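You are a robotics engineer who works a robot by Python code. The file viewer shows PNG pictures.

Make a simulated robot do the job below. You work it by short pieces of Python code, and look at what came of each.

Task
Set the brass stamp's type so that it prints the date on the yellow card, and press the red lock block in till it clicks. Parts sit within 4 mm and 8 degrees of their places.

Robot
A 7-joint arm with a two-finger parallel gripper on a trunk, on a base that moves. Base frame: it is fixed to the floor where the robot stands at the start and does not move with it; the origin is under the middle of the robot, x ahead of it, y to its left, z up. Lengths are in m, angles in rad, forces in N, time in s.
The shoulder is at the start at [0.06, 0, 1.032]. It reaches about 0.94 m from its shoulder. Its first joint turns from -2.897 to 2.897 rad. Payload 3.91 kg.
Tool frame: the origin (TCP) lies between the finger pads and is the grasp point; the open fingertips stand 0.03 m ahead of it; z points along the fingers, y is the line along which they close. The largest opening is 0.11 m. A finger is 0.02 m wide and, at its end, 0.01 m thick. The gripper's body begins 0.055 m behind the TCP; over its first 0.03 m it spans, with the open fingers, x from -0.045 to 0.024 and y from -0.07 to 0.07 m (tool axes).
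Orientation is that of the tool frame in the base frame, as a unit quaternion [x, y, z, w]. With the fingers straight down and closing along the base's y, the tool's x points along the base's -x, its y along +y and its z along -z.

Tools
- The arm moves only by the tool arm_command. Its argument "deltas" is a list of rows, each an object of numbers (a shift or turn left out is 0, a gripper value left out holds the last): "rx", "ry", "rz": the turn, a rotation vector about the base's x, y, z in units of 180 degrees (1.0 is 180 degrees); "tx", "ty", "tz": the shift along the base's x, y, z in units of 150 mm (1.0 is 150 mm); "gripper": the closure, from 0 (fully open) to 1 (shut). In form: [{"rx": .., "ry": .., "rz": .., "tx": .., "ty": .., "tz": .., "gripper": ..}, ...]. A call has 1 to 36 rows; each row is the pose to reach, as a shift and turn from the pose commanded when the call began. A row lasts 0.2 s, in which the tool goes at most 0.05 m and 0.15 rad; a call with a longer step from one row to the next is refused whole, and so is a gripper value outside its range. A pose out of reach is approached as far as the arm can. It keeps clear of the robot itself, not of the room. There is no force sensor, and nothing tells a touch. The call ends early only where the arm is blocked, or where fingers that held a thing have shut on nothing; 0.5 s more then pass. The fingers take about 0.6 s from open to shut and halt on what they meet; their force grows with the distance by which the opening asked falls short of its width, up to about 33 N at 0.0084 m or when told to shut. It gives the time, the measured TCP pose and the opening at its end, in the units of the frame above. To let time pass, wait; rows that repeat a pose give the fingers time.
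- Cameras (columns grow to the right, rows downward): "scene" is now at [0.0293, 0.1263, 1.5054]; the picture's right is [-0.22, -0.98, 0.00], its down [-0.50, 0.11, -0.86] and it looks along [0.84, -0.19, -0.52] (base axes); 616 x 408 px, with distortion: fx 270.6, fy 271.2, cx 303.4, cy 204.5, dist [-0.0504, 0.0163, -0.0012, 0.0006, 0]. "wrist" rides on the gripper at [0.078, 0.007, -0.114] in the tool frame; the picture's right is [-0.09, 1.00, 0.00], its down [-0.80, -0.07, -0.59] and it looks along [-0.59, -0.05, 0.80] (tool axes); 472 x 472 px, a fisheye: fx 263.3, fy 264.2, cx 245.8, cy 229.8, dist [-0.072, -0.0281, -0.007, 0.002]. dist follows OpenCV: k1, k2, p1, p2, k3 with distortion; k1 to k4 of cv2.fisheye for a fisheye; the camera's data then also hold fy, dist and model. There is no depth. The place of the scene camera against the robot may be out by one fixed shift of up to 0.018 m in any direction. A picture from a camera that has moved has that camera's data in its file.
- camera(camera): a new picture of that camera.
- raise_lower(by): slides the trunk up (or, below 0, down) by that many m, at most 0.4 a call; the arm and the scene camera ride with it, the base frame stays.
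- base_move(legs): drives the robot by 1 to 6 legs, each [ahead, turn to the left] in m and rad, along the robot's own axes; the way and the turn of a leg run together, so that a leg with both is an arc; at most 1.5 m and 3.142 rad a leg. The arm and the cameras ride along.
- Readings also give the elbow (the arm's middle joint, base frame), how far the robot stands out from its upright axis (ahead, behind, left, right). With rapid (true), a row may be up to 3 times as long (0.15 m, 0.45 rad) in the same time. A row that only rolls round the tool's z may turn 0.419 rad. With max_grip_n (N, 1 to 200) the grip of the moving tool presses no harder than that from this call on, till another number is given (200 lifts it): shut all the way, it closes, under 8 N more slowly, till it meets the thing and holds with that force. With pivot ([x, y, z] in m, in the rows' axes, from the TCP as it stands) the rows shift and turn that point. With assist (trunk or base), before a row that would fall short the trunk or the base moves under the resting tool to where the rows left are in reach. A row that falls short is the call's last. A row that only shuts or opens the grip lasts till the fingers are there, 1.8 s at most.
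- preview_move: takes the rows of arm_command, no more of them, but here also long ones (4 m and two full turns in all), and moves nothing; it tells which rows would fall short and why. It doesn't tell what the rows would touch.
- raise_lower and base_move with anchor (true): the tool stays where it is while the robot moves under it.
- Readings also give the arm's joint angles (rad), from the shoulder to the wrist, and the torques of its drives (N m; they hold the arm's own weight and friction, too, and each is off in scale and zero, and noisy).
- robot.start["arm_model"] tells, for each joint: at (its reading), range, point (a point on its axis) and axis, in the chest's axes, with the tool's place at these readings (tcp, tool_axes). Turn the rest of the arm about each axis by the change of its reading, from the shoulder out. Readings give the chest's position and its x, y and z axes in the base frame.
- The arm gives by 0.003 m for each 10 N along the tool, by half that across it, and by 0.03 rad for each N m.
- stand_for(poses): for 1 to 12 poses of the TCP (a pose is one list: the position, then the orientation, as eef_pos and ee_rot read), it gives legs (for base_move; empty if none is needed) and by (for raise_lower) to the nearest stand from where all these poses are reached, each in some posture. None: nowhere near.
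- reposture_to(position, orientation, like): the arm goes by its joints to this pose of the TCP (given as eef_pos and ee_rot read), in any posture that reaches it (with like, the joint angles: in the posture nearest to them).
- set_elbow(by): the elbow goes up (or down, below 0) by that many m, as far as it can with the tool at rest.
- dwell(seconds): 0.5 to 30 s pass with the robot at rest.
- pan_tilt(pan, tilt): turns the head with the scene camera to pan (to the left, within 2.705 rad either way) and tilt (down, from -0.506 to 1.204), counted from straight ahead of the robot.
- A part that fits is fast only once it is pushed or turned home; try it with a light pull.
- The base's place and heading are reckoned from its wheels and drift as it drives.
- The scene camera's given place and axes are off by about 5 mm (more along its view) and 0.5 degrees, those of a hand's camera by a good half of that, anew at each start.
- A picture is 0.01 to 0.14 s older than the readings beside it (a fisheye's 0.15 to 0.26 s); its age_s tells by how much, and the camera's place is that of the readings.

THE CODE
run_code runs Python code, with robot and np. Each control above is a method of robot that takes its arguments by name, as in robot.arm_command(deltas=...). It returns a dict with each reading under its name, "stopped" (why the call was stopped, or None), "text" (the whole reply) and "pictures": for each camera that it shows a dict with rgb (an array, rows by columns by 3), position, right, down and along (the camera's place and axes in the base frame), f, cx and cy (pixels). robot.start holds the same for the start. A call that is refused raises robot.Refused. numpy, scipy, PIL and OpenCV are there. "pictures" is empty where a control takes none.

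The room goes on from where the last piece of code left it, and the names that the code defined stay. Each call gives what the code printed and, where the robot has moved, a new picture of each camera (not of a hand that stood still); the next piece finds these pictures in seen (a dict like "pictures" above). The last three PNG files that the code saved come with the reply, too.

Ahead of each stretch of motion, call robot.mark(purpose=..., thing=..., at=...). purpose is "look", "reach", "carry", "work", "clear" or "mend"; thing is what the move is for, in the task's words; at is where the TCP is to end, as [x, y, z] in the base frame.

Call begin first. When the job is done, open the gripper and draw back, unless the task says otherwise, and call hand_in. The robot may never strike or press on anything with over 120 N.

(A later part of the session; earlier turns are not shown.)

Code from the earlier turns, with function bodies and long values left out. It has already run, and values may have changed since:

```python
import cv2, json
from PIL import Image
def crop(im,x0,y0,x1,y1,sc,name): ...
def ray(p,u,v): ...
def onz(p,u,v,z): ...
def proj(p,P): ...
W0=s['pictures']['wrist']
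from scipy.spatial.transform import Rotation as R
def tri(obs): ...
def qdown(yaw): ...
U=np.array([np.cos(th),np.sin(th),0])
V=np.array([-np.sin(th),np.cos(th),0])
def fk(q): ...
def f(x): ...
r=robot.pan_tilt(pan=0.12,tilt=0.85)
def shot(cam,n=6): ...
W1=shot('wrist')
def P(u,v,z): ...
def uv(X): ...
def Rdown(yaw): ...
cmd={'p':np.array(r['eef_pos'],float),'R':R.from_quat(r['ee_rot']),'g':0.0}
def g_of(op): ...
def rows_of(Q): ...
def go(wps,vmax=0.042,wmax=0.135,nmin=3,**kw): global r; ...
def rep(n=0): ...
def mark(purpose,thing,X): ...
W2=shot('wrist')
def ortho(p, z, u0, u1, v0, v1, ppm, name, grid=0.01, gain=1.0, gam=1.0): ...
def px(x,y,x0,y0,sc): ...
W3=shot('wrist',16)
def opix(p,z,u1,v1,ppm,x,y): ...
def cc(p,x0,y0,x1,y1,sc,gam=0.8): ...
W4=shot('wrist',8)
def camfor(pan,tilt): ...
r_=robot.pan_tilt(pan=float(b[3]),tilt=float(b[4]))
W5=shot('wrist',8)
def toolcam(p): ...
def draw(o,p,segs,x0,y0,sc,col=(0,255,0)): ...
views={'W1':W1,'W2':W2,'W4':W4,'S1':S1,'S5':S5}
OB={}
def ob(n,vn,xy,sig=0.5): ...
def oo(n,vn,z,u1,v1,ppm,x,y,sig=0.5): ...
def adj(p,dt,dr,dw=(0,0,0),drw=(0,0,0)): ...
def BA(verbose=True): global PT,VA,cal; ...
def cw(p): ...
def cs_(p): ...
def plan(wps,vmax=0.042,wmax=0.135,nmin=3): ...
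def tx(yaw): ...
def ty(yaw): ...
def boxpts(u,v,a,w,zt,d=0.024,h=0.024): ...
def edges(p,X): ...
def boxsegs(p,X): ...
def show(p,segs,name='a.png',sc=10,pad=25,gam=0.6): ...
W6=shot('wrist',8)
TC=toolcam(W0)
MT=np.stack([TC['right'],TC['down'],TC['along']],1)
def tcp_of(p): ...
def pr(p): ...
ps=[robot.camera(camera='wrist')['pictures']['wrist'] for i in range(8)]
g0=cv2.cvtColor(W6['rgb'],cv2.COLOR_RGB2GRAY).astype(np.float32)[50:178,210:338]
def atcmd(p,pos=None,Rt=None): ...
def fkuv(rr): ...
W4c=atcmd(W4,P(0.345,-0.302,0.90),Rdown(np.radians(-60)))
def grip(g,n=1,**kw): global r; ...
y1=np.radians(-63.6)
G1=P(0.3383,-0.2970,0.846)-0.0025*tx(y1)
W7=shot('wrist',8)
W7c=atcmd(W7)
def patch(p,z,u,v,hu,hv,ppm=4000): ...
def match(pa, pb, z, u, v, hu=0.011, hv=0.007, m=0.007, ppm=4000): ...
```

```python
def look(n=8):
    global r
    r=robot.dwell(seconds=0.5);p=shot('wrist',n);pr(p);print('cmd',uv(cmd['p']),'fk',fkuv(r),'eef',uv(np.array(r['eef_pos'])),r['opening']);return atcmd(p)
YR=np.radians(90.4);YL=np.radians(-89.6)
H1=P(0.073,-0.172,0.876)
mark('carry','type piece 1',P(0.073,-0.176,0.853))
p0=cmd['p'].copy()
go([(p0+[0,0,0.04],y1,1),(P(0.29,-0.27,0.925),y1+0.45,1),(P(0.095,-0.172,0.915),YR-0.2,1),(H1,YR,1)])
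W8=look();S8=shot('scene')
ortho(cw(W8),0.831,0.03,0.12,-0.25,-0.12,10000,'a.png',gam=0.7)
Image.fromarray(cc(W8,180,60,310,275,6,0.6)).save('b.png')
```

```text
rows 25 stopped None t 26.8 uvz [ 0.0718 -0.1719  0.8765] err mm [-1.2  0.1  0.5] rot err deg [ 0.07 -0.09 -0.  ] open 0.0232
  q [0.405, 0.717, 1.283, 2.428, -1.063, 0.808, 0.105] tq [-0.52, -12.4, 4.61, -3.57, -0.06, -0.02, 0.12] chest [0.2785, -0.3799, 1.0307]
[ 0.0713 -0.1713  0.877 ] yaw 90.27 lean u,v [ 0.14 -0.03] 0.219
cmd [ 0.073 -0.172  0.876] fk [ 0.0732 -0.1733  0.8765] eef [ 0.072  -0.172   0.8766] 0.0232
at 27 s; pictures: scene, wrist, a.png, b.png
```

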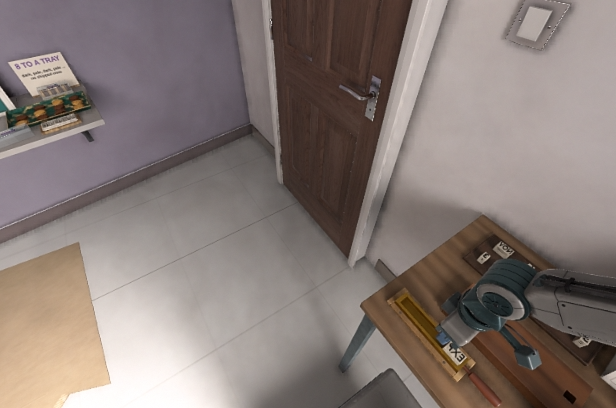

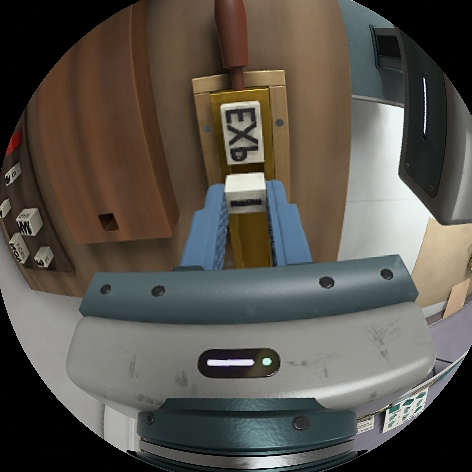

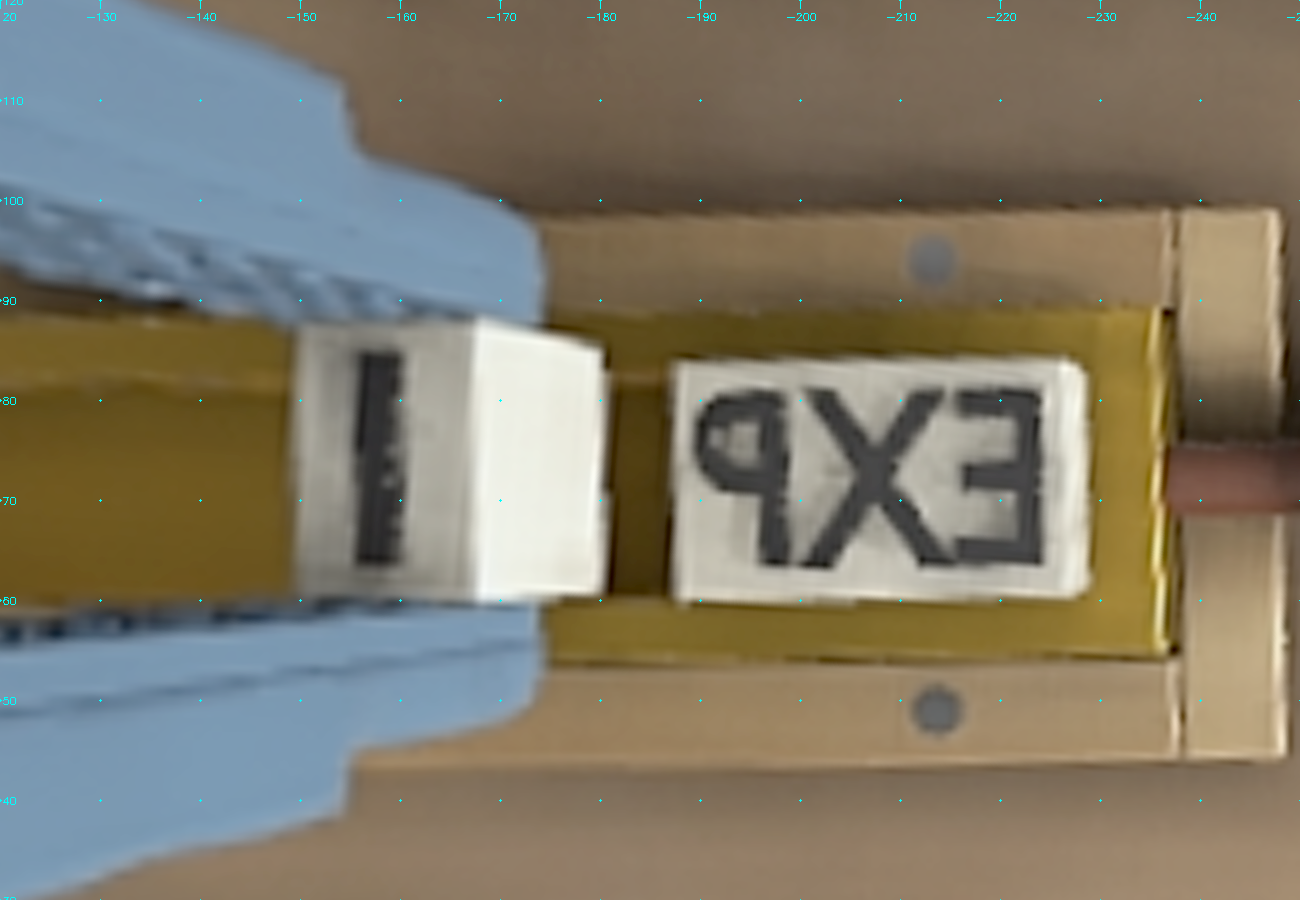

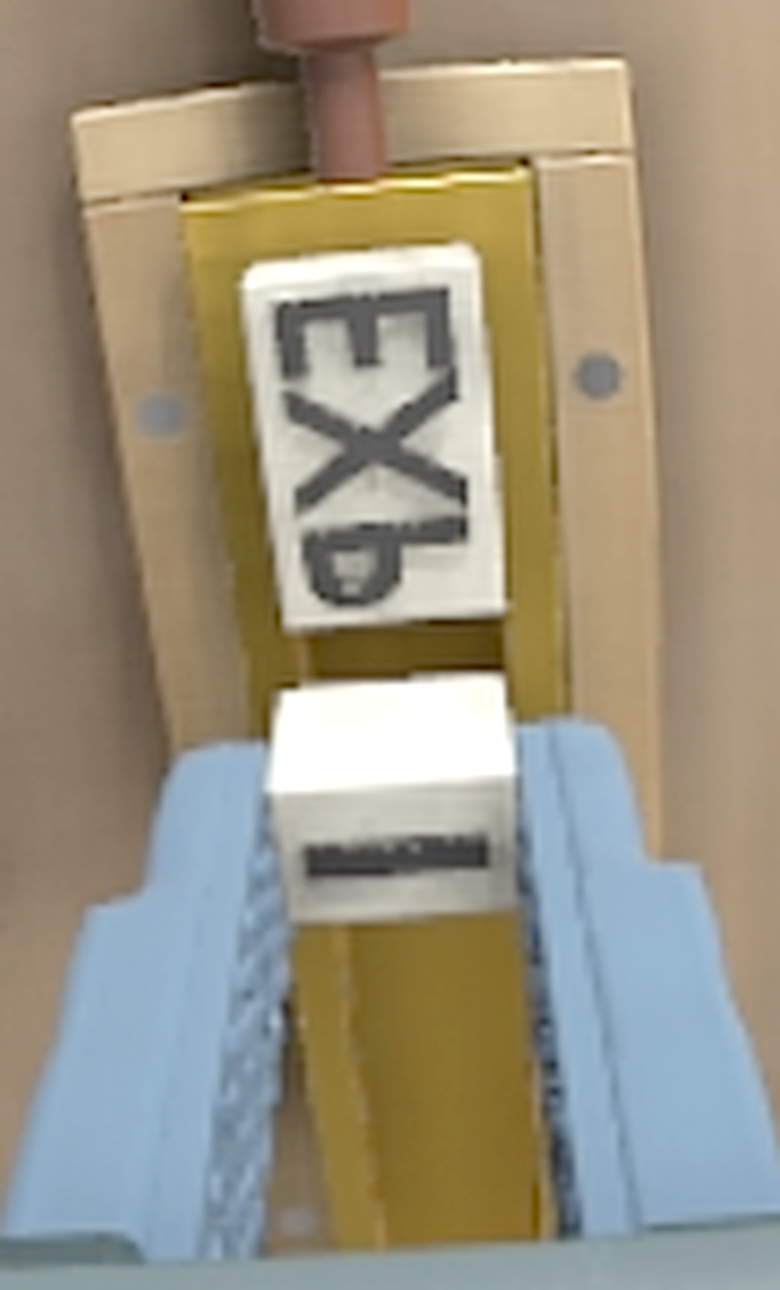

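```python
views['W8']=W8;views['W4']=W4c;views['W7']=W7c
for n,xy in {'sFR':(597,375),'sBR':(160,415),'eBL':(285,630),'eFL':(508,613),'sBL':(300,1222)}.items(): ob(n,'W8',px(*xy,180,60,6))
def tie(n,va,vb,z,u,v,hu,hv):
    pa,pb=cw(views[va]),cw(views[vb]);d,c=match(pa,pb,z,u,v,hu,hv);print(n,(d*1000).round(1),round(float(c),2))
    ob(n,va,proj(pa,P(u,v,z))[0],0.25);ob(n,vb,proj(pb,P(u+d[0],v+d[1],z))[0],0.25)
for n,u,v,hu,hv in (('g9',.345,-.225,.012,.009),('gMAY',.414,-.265,.012,.02),('g4',.414,-.186,.011,.007)): tie(n,'W4','W7',0.828,u,v,hu,hv)
tie('gEXP','W8','W2',0.831,0.072,-0.207,0.0105,0.018)
BA()
import matplotlib;matplotlib.use('Agg')
```

```text
g9 [ 1.2 -0.1] 0.98
gMAY [ 1.1 -0.6] 0.97
g4 [ 1.7 -0.5] 0.97
gEXP [0.2 0.4] 0.95
rms 0.3 cal [ -0.3  -1.2   0.4  -0.4   0.2  -1.3   1.6   2.1   3.2  -0.3  -2.1  -7.1
  -4.8  -5.7 -14.8  -0.7   0.6] sd [0.5 0.6 1.4 3.3 2.5 2.4]
W1 [-0.  -0.  -0.  -0.2  0.1 -0. ]
W2 [ 0.3  1.1  0.5 -4.7  3.3  5.3]
W4 [ 0.3 -0.   0.  -0.1 -0.3 -0.6]
S1 [ 0.  -0.  -0.  -0.1  0.  -0. ]
S5 [-0.   0.  -0.   0.1  0.1  0.1]
W8 [ 0.1  0.1  0.   0.1 -0.  -0. ]
W7 [-0.3  0.   0.   0.   0.3  0.6]
sFR [ 0.0467 -0.2083  0.8083] 2.1
sFL [ 0.0449 -0.0794  0.8088] 2.4
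eBL [ 0.084  -0.1869  0.8303] 1.7
mFRb [ 0.3189 -0.1653  0.8022] 2.0
mBRb [ 0.3593 -0.1692  0.8001] 4.2
mFLb [ 0.3213 -0.1413  0.803 ] 3.2
sBR [ 0.098  -0.2077  0.8086] 2.0
eFL [ 0.0601 -0.1873  0.8309] 1.9
sBL [ 0.096  -0.0788  0.8077] 2.0
bFL [ 0.052  -0.0527  0.8168] 2.9
bBL [ 0.0896 -0.0529  0.8169] 3.2
rBL [ 0.343  -0.2546  0.8236] 2.4
rBR [ 0.3427 -0.2743  0.8236] 2.5
yBR [ 0.4251 -0.285   0.8266] 3.3
yFRb [ 0.402  -0.2851  0.8027] 3.2
mBL [ 0.3611 -0.146   0.8264] 2.0
mBR [ 0.3583 -0.1698  0.8257] 2.0
1BR [ 0.3527 -0.2994  0.8253] 3.3
1FR [ 0.3316 -0.3104  0.8258] 2.7
7BR [ 0.3858 -0.323   0.8266] 3.1
7BL [ 0.392  -0.3087  0.8263] 3.1
1BL [ 0.3457 -0.2854  0.825 ] 3.5
9BL [ 0.3564 -0.2174  0.8247] 2.3
9BR [ 0.3559 -0.2338  0.8262] 2.3
4BL [ 0.4251 -0.1791  0.8249] 3.9
4BR [ 0.4234 -0.1954  0.8261] 4.1
4FRb [ 0.4004 -0.1936  0.8016] 2.4
4FLb [ 0.4006 -0.1779  0.8029] 2.3
g9 [ 0.344  -0.2253  0.8343] 7.1
gMAY [ 0.413  -0.2649  0.8298] 3.2
g4 [ 0.4119 -0.1876  0.8319] 3.4
gEXP [ 0.0722 -0.207   0.8313] 1.8
Traceback (most recent call last):
  File "code27", line 10, in <module>
    import matplotlib;matplotlib.use('Agg')
    ^^^^^^^^^^^^^^^^^
ModuleNotFoundError: No module named 'matplotlib'
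at 27 s; pictures: none, as the robot has not moved
```

```python
def prof(p,z,v0,v1,u0=0.045,u1=0.100):
    o=ortho(p,z,u0,u1,v0,v1,20000,None,grid=0,gam=0.7).astype(float).mean(1)
    return np.repeat(o[:,None,:],150,1).astype(np.uint8)
def profs(L,name='a.png'):
    o=np.hstack([np.zeros((1100,50,3),np.uint8)]+[prof(*a) for a in L])
    for k in range(46,100):
        y=(100-k)*20;cv2.putText(o,str(k),(2,y+4),0,0.4,(0,255,255),1)
        for j in range(len(L)+1): cv2.line(o,(45+150*j,y),(55+150*j,y),(0,255,255),1)
    Image.fromarray(o).save(name)
w8=cw(W8)
profs([(w8,0.819,-0.135,-0.11),(w8,0.819,-0.180,-0.1765),(w8,0.834,-0.1808,-0.1798),(w8,0.831,-0.1892,-0.188),(VA['W2'],0.819,-0.18,-0.16),(VA['W2'],0.819,-0.135,-0.11),(VA['W2'],0.819,-0.09,-0.07)])
```

```text
at 27 s; pictures: a.png
```

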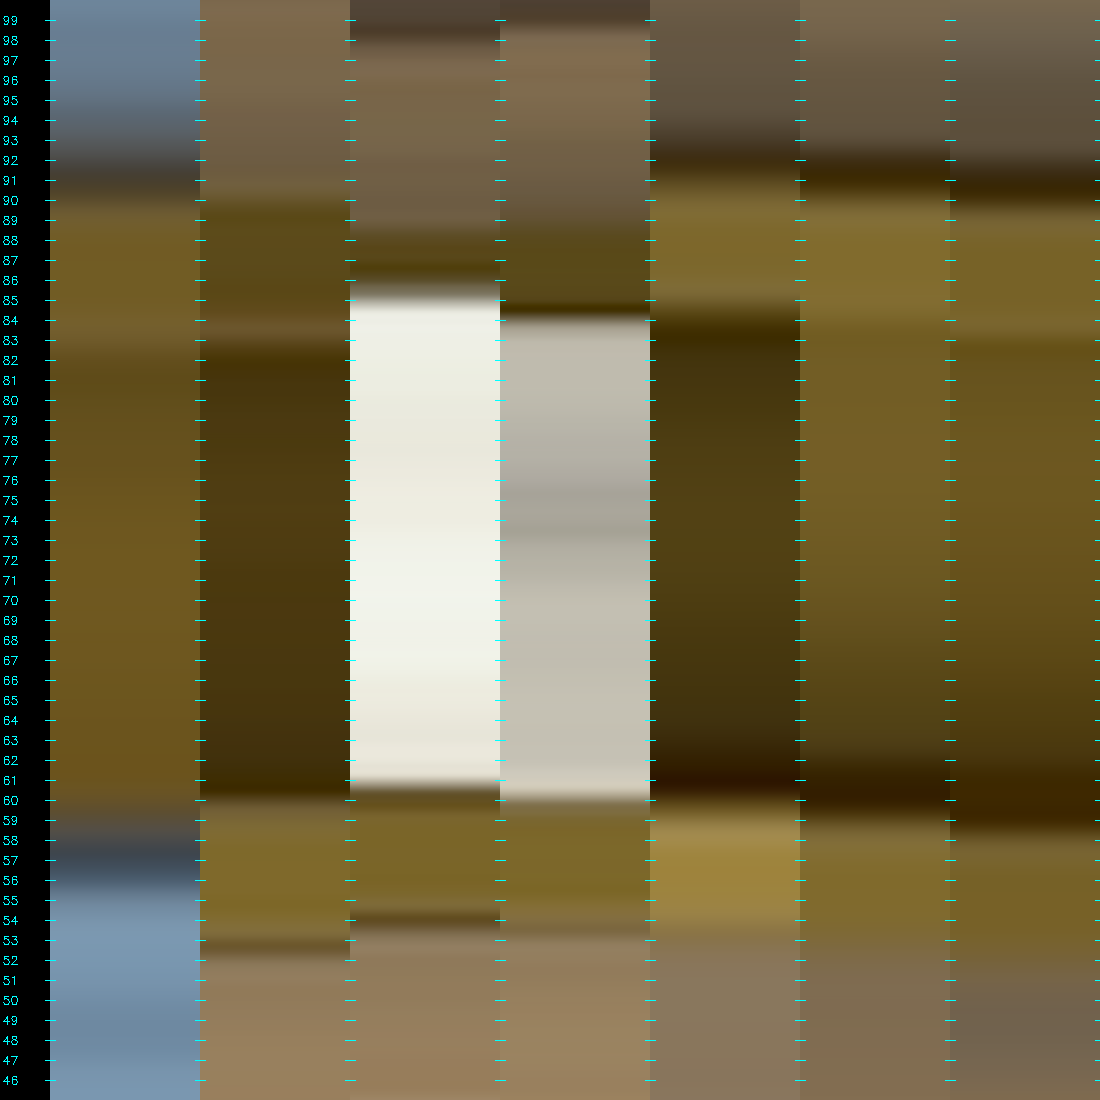

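```python
YR=np.radians(90.8);YL=np.radians(-89.2)
go([(P(0.0718,-0.1757,0.866),YR,1),(P(0.0718,-0.1762,0.8495),YR,1)],vmax=0.006)
W9=look();print(r['joint torques'])
ortho(cw(W9),0.831,0.03,0.12,-0.25,-0.12,10000,'a.png',gam=0.8)
```

```text
rows 8 stopped None t 28.9 uvz [ 0.0723 -0.1761  0.8503] err mm [0.5 0.1 0.8] rot err deg [-0.18 -0.14  0.01] open 0.0232
  q [0.342, 0.747, 1.18, 2.447, -1.166, 0.754, 0.168] tq [-0.31, -12.66, 4.63, -3.43, -0.07, -0.03, 0.12] chest [0.2785, -0.3799, 1.0307]
[ 0.0726 -0.1766  0.8501] yaw 90.89 lean u,v [ 0.18 -0.06] 0.228
cmd [ 0.0718 -0.1762  0.8495] fk [ 0.0714 -0.1779  0.8497] eef [ 0.0724 -0.1761  0.8504] 0.0232
[0.02, -12.9, 4.58, -3.12, 0.02, 0.05, 0.06]
at 29 s; pictures: scene, wrist, a.png
```

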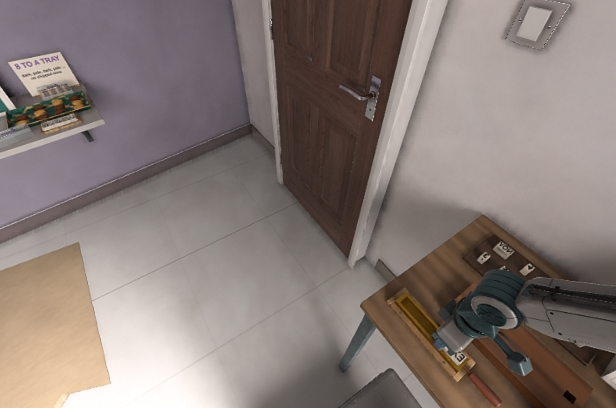

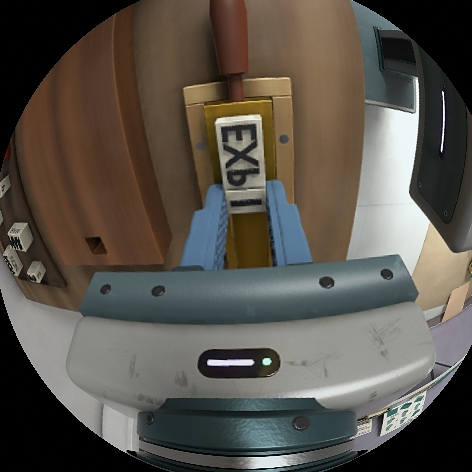

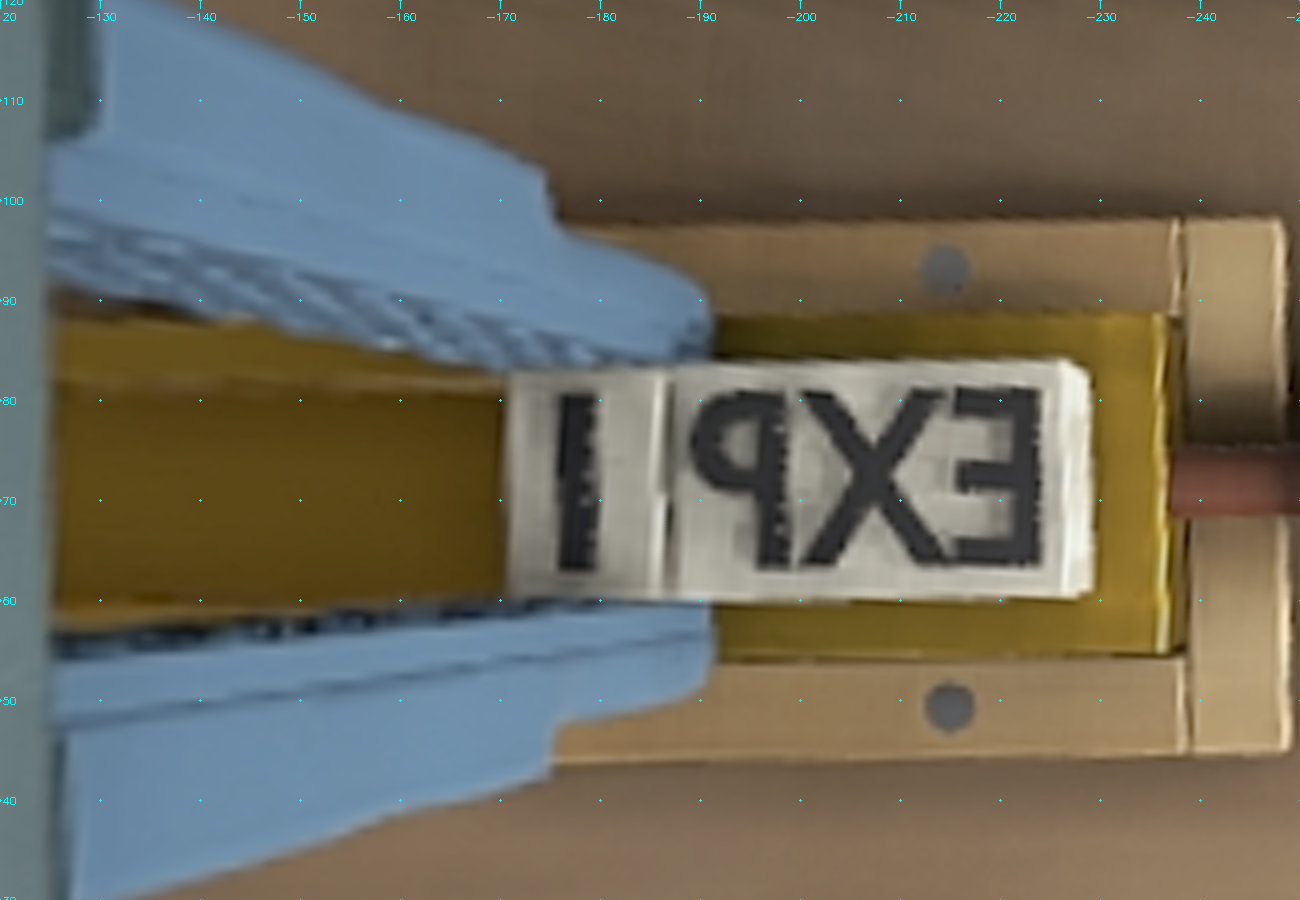

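```python
ZP=0.8275
def centre(p,z0,u1,v1,ppm,cs,pc,z=None):
    X=np.array([uv(onz(cw(pc),*opix(p,z0,u1,v1,ppm,*c)[1:],z or ZP)) for c in cs])[:,:2]  # BL,BR,FR,FL
    a=X[0]+X[1]-X[2]-X[3];b=X[0]+X[3]-X[1]-X[2]
    print(X.mean(0).round(4),'ang',np.degrees([np.arctan2(a[1],a[0]),np.arctan2(-b[0],b[1])]).round(1),'size',(np.linalg.norm(a)*500).round(1),(np.linalg.norm(b)*500).round(1));return X.mean(0)
c4=centre(W4,0.822,0.44,-0.125,9000,[(474,91),(623,101),(603,322),(459,312)],W4c)+[0.001,-0.0003]
OPN=g_of(0.035)
mark('clear','type piece 1',cmd['p']+[0,0,0.03])
grip(OPN)
W10=atcmd(shot('wrist',8))
ortho(cw(W10),0.831,0.03,0.12,-0.25,-0.12,10000,'b.png',gam=0.8)
y4=np.radians(85.5)
G4=P(*c4,0.847)+0.003*tx(y4)
p0=cmd['p'].copy()
mark('reach','type piece 4',G4)
go([(p0+[0,0,0.03],YR,OPN),(P(0.14,-0.18,0.905),YR,OPN),(G4+[0,0,0.05]-0.05*U,y4,OPN),(G4+[0,0,0.018],y4,OPN)])
W11=look();print(r['elbow'])
show(cw(W11),boxsegs(W11,boxpts(*c4,np.radians(-4.5),0.016,ZP)),pad=40)
```

```text
[ 0.4109 -0.1867] ang [-4.5 -4. ] size 23.6 15.6
rows 1 stopped None t 30.0 uvz [ 0.0725 -0.176   0.8504] err mm [0.7 0.2 0.9] rot err deg [-0.18 -0.14  0.01] open 0.0351
  q [0.342, 0.747, 1.18, 2.445, -1.166, 0.756, 0.168] tq [-0.07, -12.39, 4.57, -3.2, 0.0, 0.01, 0.07] chest [0.2785, -0.3799, 1.0307]
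rows 13 stopped None t 33.0 uvz [ 0.412  -0.1901  0.8661] err mm [ 0.3 -0.1  1.1] rot err deg [-0.07  0.09  0.1 ] open 0.0351
  q [0.248, 1.157, 1.07, 1.323, -1.016, 1.239, -0.627] tq [-0.61, -22.93, 6.79, -4.84, -0.12, -0.08, 0.07] chest [0.2785, -0.3799, 1.0308]
[ 0.4114 -0.1903  0.867 ] yaw 85.65 lean u,v [ 0.04 -0.16] 0.213
cmd [ 0.4117 -0.19    0.865 ] fk [ 0.4115 -0.1913  0.8661] eef [ 0.4121 -0.19    0.8658] 0.0351
[0.6955, -0.3403, 1.1682]
a.png crop 186 126 10
at 34 s; pictures: scene, wrist, b.png, a.png
```

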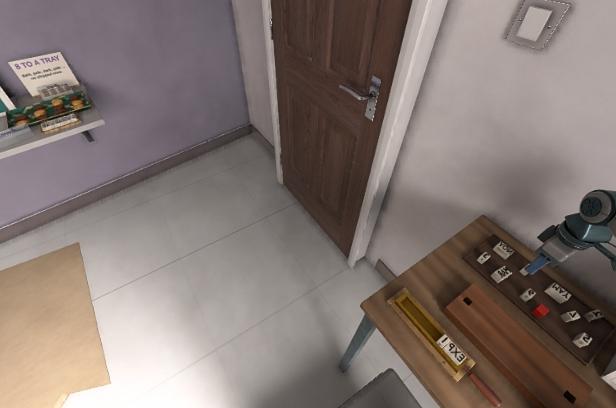

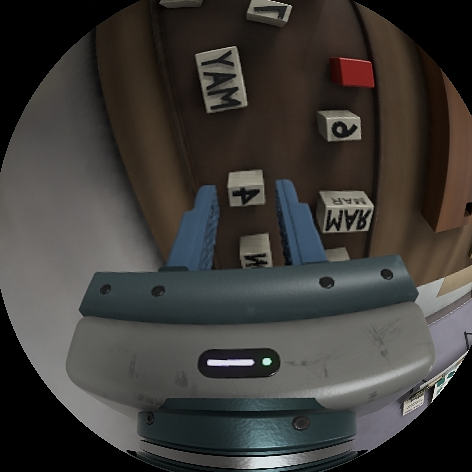

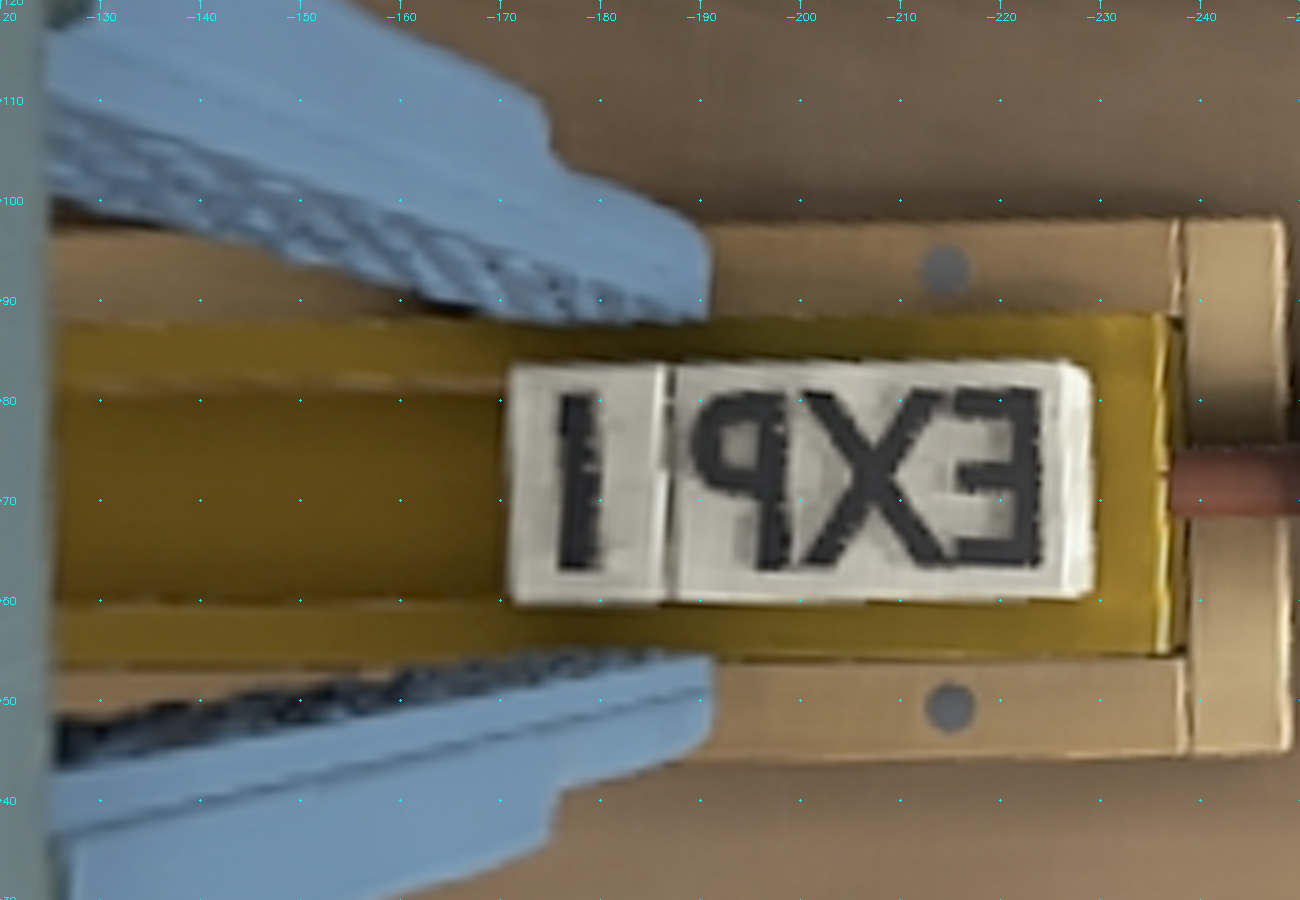

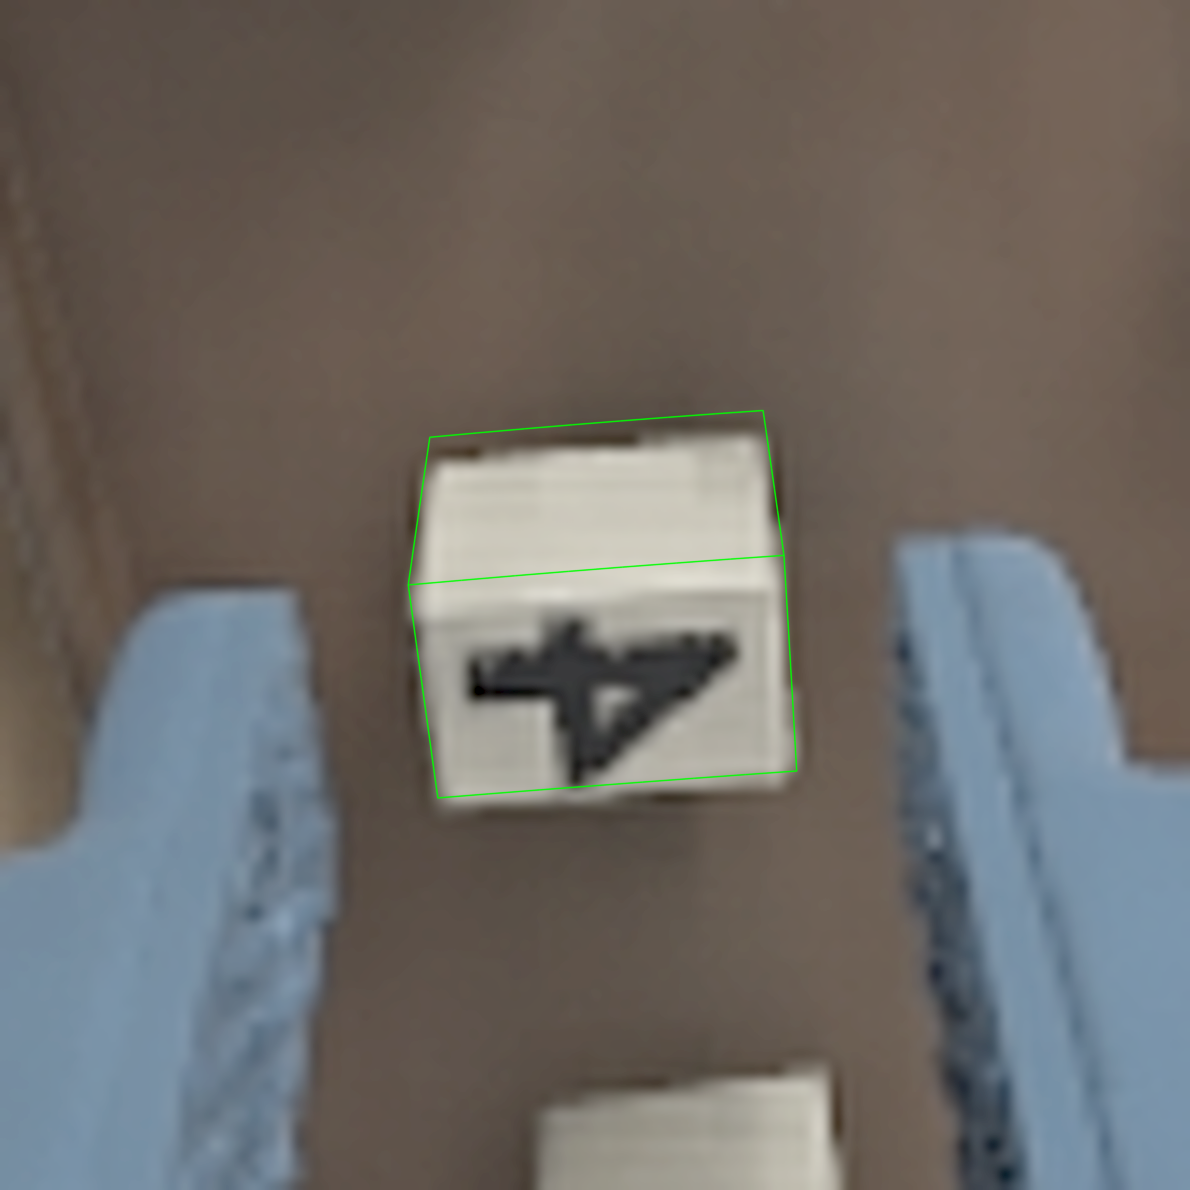

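```python
views['W11']=W11;views['W10']=W10
for n,u,v,hu,hv in (('h9',.345,-.225,.011,.0065),('hMAY',.414,-.265,.011,.018),('h4',.412,-.187,.011,.0065)):
    tie(n,'W4','W11',0.828,u,v,hu,hv);tie(n,'W4','W7',0.828,u,v,hu,hv)
for n in ('g9','gMAY','g4'): OB.pop(n)
tie('hMAR','W4','W11',0.828,0.346,-0.156,0.012,0.010)
tie('gEXP','W8','W10',0.831,0.072,-0.207,0.0105,0.018);tie('gEXP','W8','W2',0.831,0.072,-0.207,0.0105,0.018)
BA(False)
for n in ('h9','hMAY','h4','hMAR','gEXP','mBL','mBR','mFRb','rBL','rBR','7BL','7BR','bFL','bBL','eBL','eFL'): print(n,uv(PT[n]))
S11=shot('scene',8)
Image.fromarray(cc(S11,425,320,485,380,16)).save('b.png')
ortho(VA['W11'],0.828,0.30,0.45,-0.36,-0.12,6000,'a.png',gam=0.8)
```

```text
h9 [0.9 1.6] 0.94
h9 [ 1.3 -0.3] 0.98
hMAY [1.1 1.3] 0.92
hMAY [ 1.1 -0.6] 0.97
h4 [0.9 1. ] 0.97
h4 [ 1.7 -0.6] 0.97
hMAR [1. 1.] 0.94
gEXP [-0.3  0.1] 0.97
gEXP [0.  0.4] 0.95
rms 0.31 cal [  0.   -1.5  -1.2  -3.2  -0.7  -2.8   1.4   1.8   3.2  -0.3  -3.9  -9.2
  -5.9  -7.3 -12.7  -0.6   1. ] sd [0.5 0.6 0.8 3.  2.3 2.3]
W1 [-0.  -0.  -0.  -0.3  0.1  0. ]
W2 [ 0.   0.8  0.4 -4.7  2.7  6.4]
W4 [ 0.7  0.   0.1  0.1 -0.6 -0.4]
S1 [ 0.  -0.  -0.  -0.1 -0.  -0.1]
S5 [-0.   0.  -0.   0.1  0.1  0.2]
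W8 [-0.1  0.1  0.   0.1  0.2  0.1]
W7 [-0.4  0.  -0.2 -0.1  0.4  0.7]
W11 [-0.1 -0.2  0.2 -0.1  0.2 -0.1]
W10 [ 0.2  0.   0.   0.1 -0.2 -0.1]
h9 [ 0.3455 -0.2244  0.8292]
hMAY [ 0.4148 -0.2646  0.8286]
h4 [ 0.4125 -0.1867  0.8292]
hMAR [ 0.3465 -0.1555  0.8289]
gEXP [ 0.0718 -0.2074  0.8315]
mBL [ 0.3612 -0.1453  0.827 ]
mBR [ 0.3585 -0.1691  0.8265]
mFRb [ 0.319  -0.1647  0.8029]
rBL [ 0.3432 -0.254   0.8246]
rBR [ 0.343  -0.2738  0.8246]
7BL [ 0.3925 -0.3082  0.8273]
7BR [ 0.3862 -0.3225  0.8277]
bFL [ 0.0514 -0.0524  0.8169]
bBL [ 0.0891 -0.0525  0.817 ]
eBL [ 0.0838 -0.1871  0.8305]
eFL [ 0.0597 -0.1875  0.8311]
at 34 s; pictures: b.png, a.png
```

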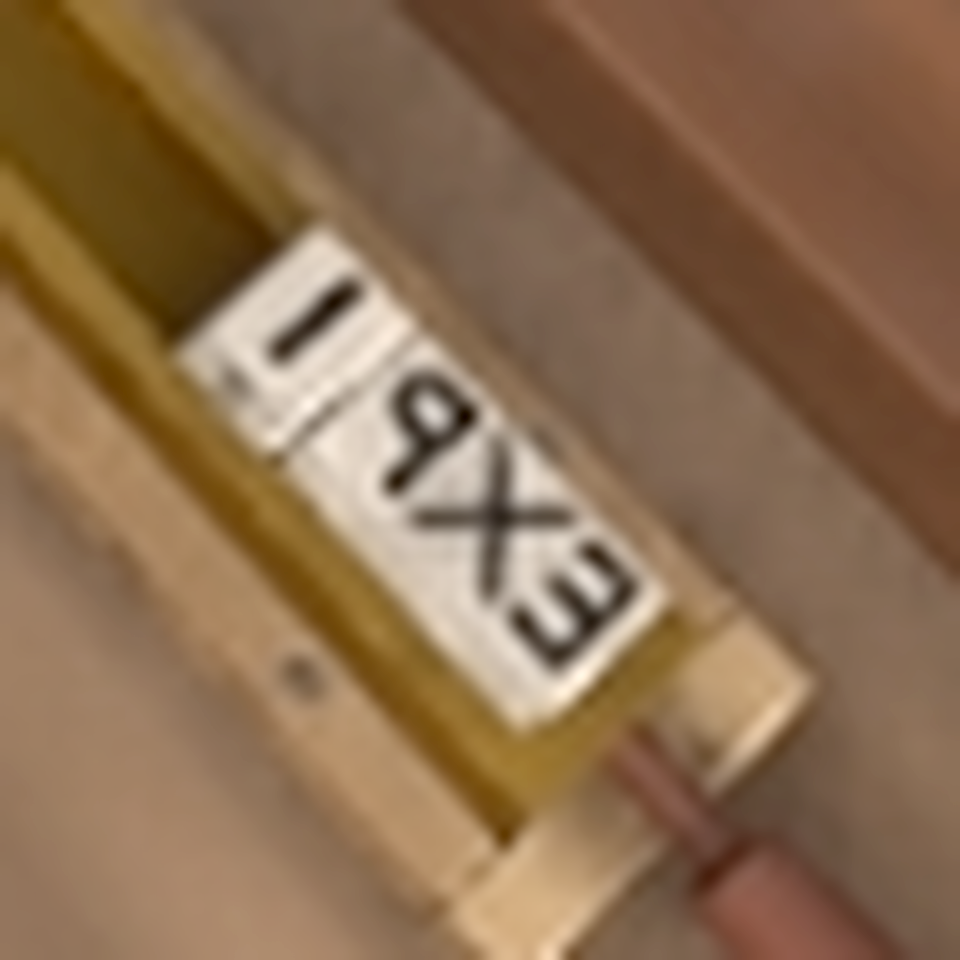

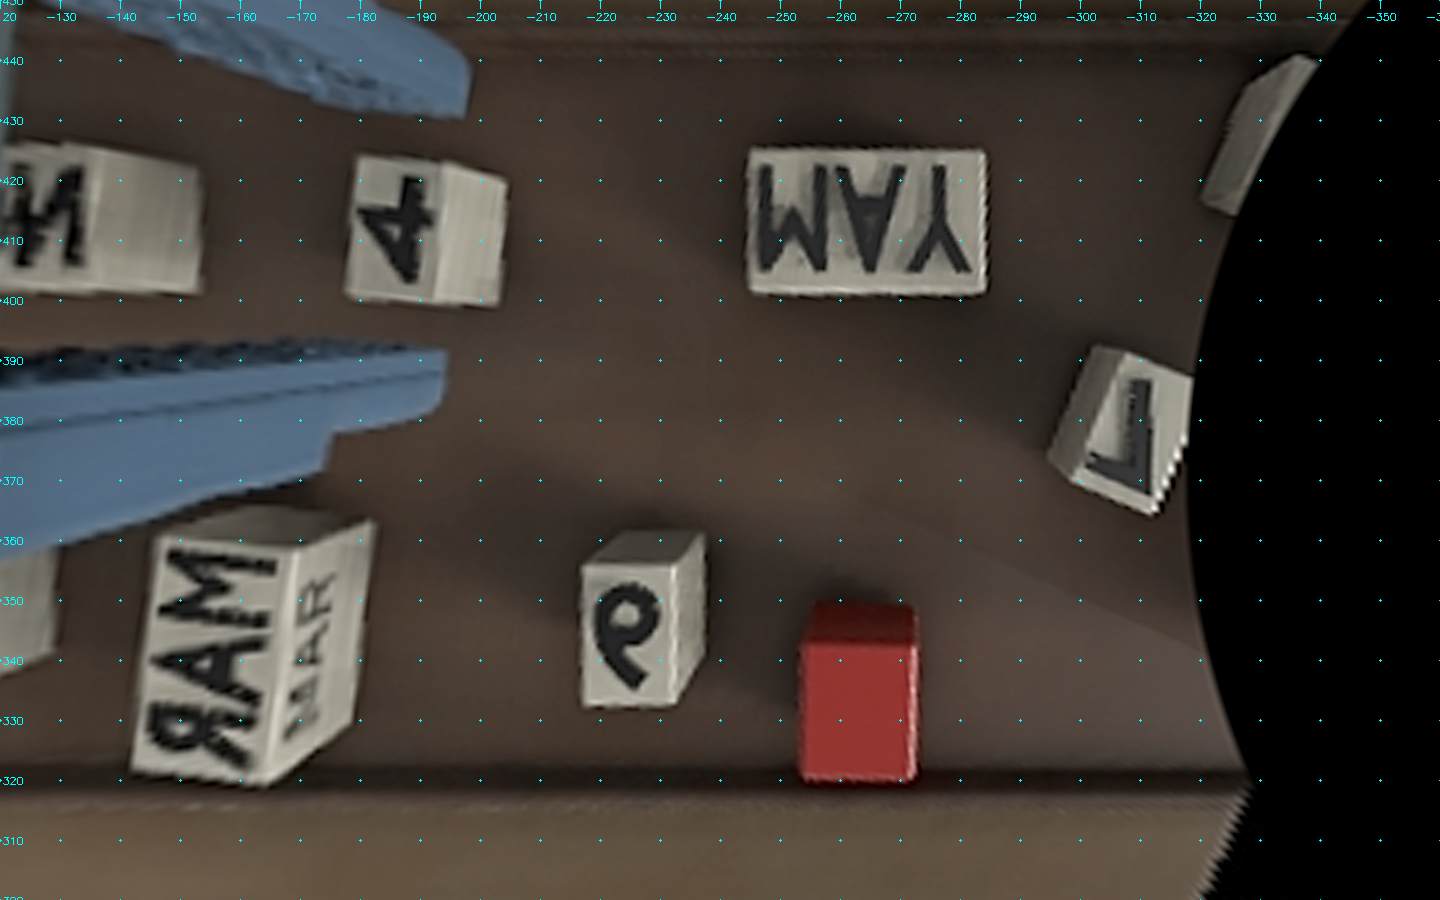

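```python
ZP=0.829;ZS=0.8315
def uc(v): return 0.0715-(v+0.178)*np.tan(np.radians(0.8))
G4=P(0.4119,-0.1865,0.847)+0.003*tx(y4)
go([(G4,y4,OPN)],vmax=0.015)
grip(1.0)
assert 0.021<r['opening']<0.025
W12=atcmd(shot('wrist',4))
mark('carry','type piece 4',P(uc(-0.16),-0.1597,0.850))
p0=cmd['p'].copy();H=P(uc(-0.157),-0.157,0.872)
go([(p0+[0,0,0.04],y4,1),(P(0.36,-0.185,0.92),y4-0.45,1),(P(0.095,-0.158,0.91),YL+0.2,1),(H,YL,1)])
W13=look();print(r['elbow'])
ortho(cw(W13),0.829,0.03,0.115,-0.22,-0.04,8000,'a.png',gam=0.7)
Image.fromarray(cc(W13,180,20,310,275,5,0.6)).save('b.png')
```

```text
rows 5 stopped None t 34.7 uvz [ 0.411  -0.1897  0.8473] err mm [-0.7 -0.2  0.3] rot err deg [-0.07  0.09  0.1 ] open 0.0351
  q [0.241, 1.178, 1.047, 1.328, -1.03, 1.208, -0.618] tq [0.06, -23.45, 6.98, -4.26, -0.1, -0.03, 0.1] chest [0.2785, -0.3799, 1.0308]
rows 1 stopped None t 35.8 uvz [ 0.4112 -0.1896  0.8469] err mm [-0.5 -0.1 -0.1] rot err deg [-0.07  0.09  0.1 ] open 0.023
  q [0.239, 1.18, 1.047, 1.326, -1.03, 1.208, -0.618] tq [-0.64, -23.15, 7.16, -4.6, -0.01, 0.07, 0.06] chest [0.2785, -0.3799, 1.0308]
rows 28 stopped None t 41.8 uvz [ 0.071  -0.1573  0.8726] err mm [-0.2 -0.3  0.6] rot err deg [0.09 0.07 0.01] open 0.0229
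  q [-0.188, 0.368, 0.571, 2.403, -0.442, 0.466, 2.683] tq [0.02, -12.36, 1.26, -4.49, 0.04, 0.07, 0.03] chest [0.2784, -0.3798, 1.0316]
[ 0.0717 -0.1563  0.8711] yaw -89.29 lean u,v [-0.22 -0.05] 0.216
cmd [ 0.0712 -0.157   0.872 ] fk [ 0.0712 -0.1585  0.8724] eef [ 0.0711 -0.1573  0.8727] 0.0229
[0.4774, -0.2776, 1.3758]
at 42 s; pictures: scene, wrist, a.png, b.png
```

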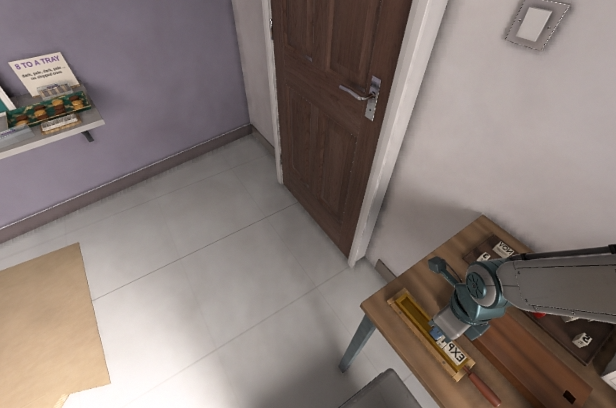

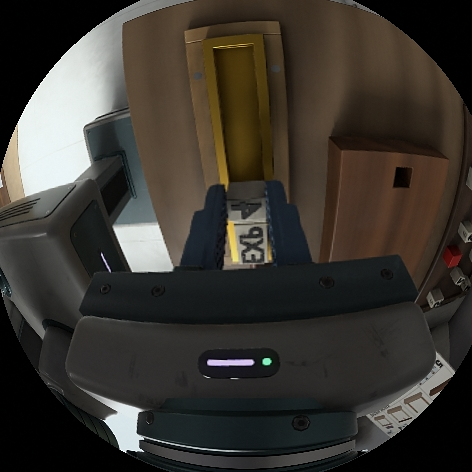

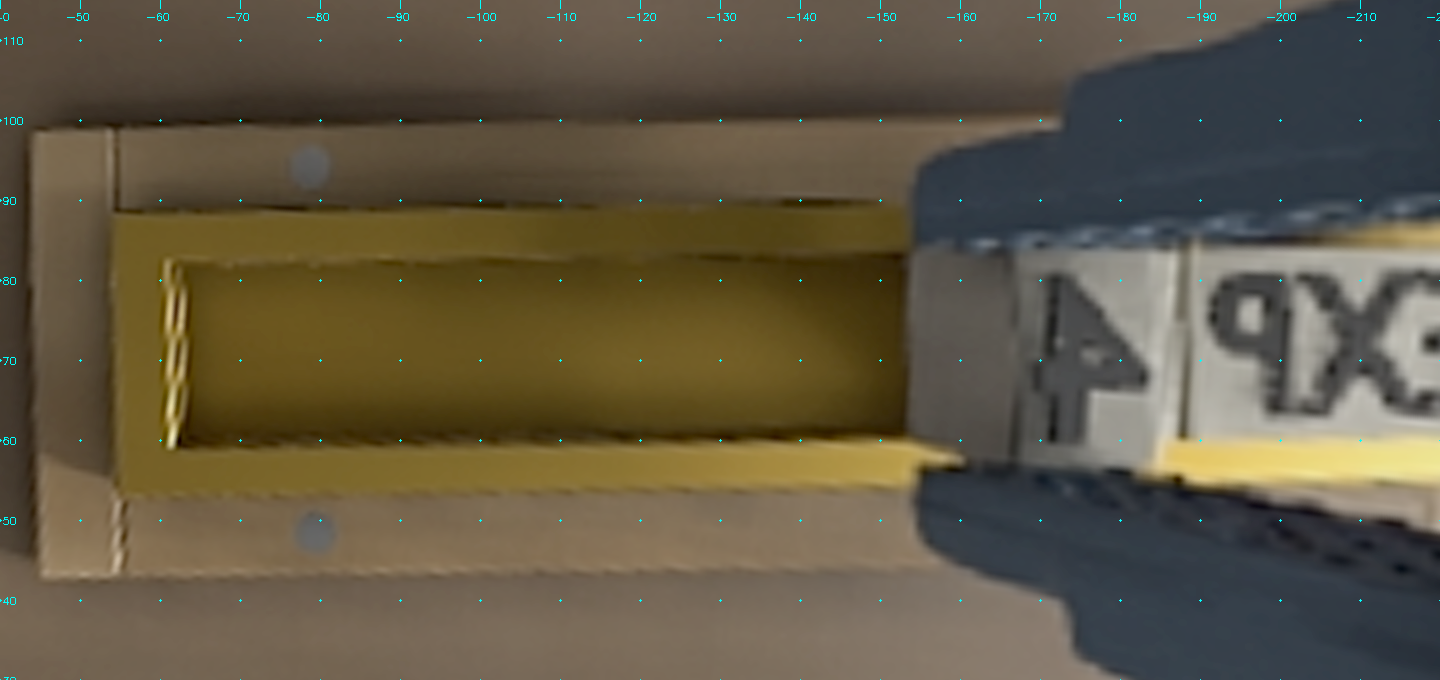

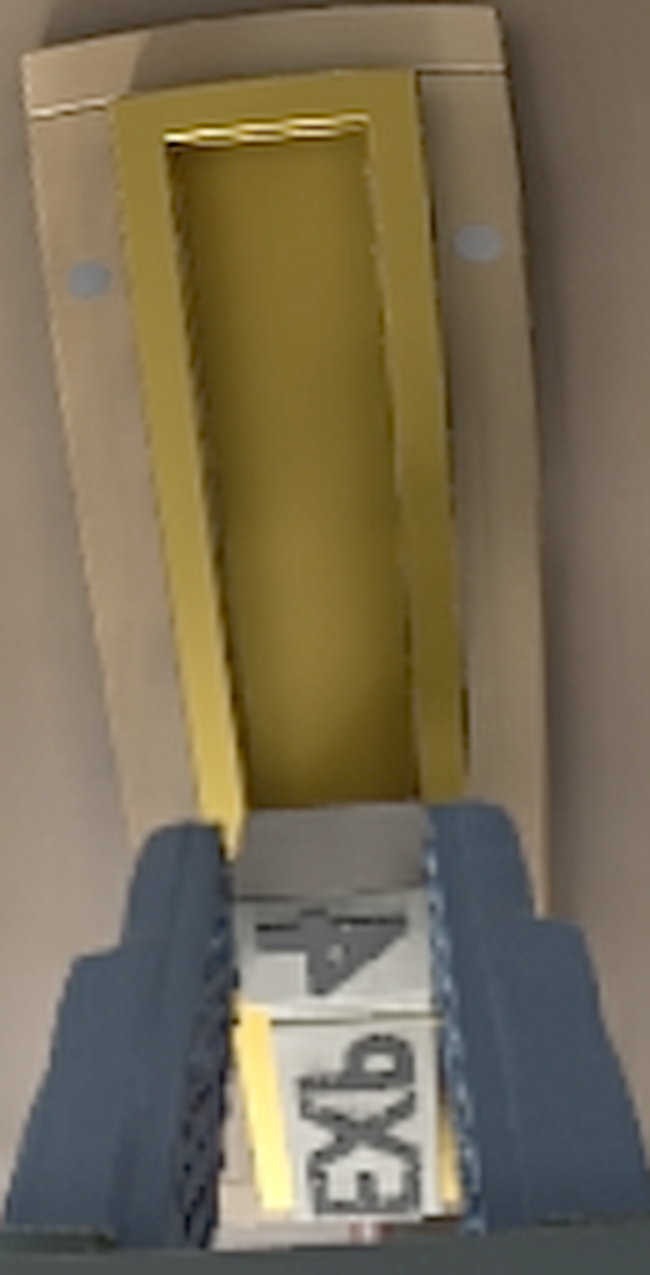

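```python
go([(P(0.0712,-0.157,0.858),YL,1),(P(0.0712,-0.1585,0.850),YL,1)],vmax=0.006)
W14=look();print(r['joint torques'])
ortho(cw(W14),ZS,0.03,0.115,-0.22,-0.09,10000,'a.png',gam=0.7)
```

```text
rows 8 stopped None t 44.1 uvz [ 0.0705 -0.1585  0.8504] err mm [-0.7  0.   0.4] rot err deg [0.09 0.07 0.01] open 0.0229
  q [-0.319, 0.407, 0.422, 2.41, -0.435, 0.391, 2.669] tq [-0.69, -12.97, 0.9, -3.99, -0.11, 0.06, 0.08] chest [0.2784, -0.3798, 1.0313]
[ 0.071  -0.1588  0.8502] yaw -89.25 lean u,v [-0.12  0.08] 0.224
cmd [ 0.0712 -0.1585  0.85  ] fk [ 0.0711 -0.1605  0.851 ] eef [ 0.0713 -0.1595  0.851 ] 0.0229
[0.05, -12.76, 1.11, -3.45, 0.03, 0.2, 0.05]
at 45 s; pictures: scene, wrist, a.png
```

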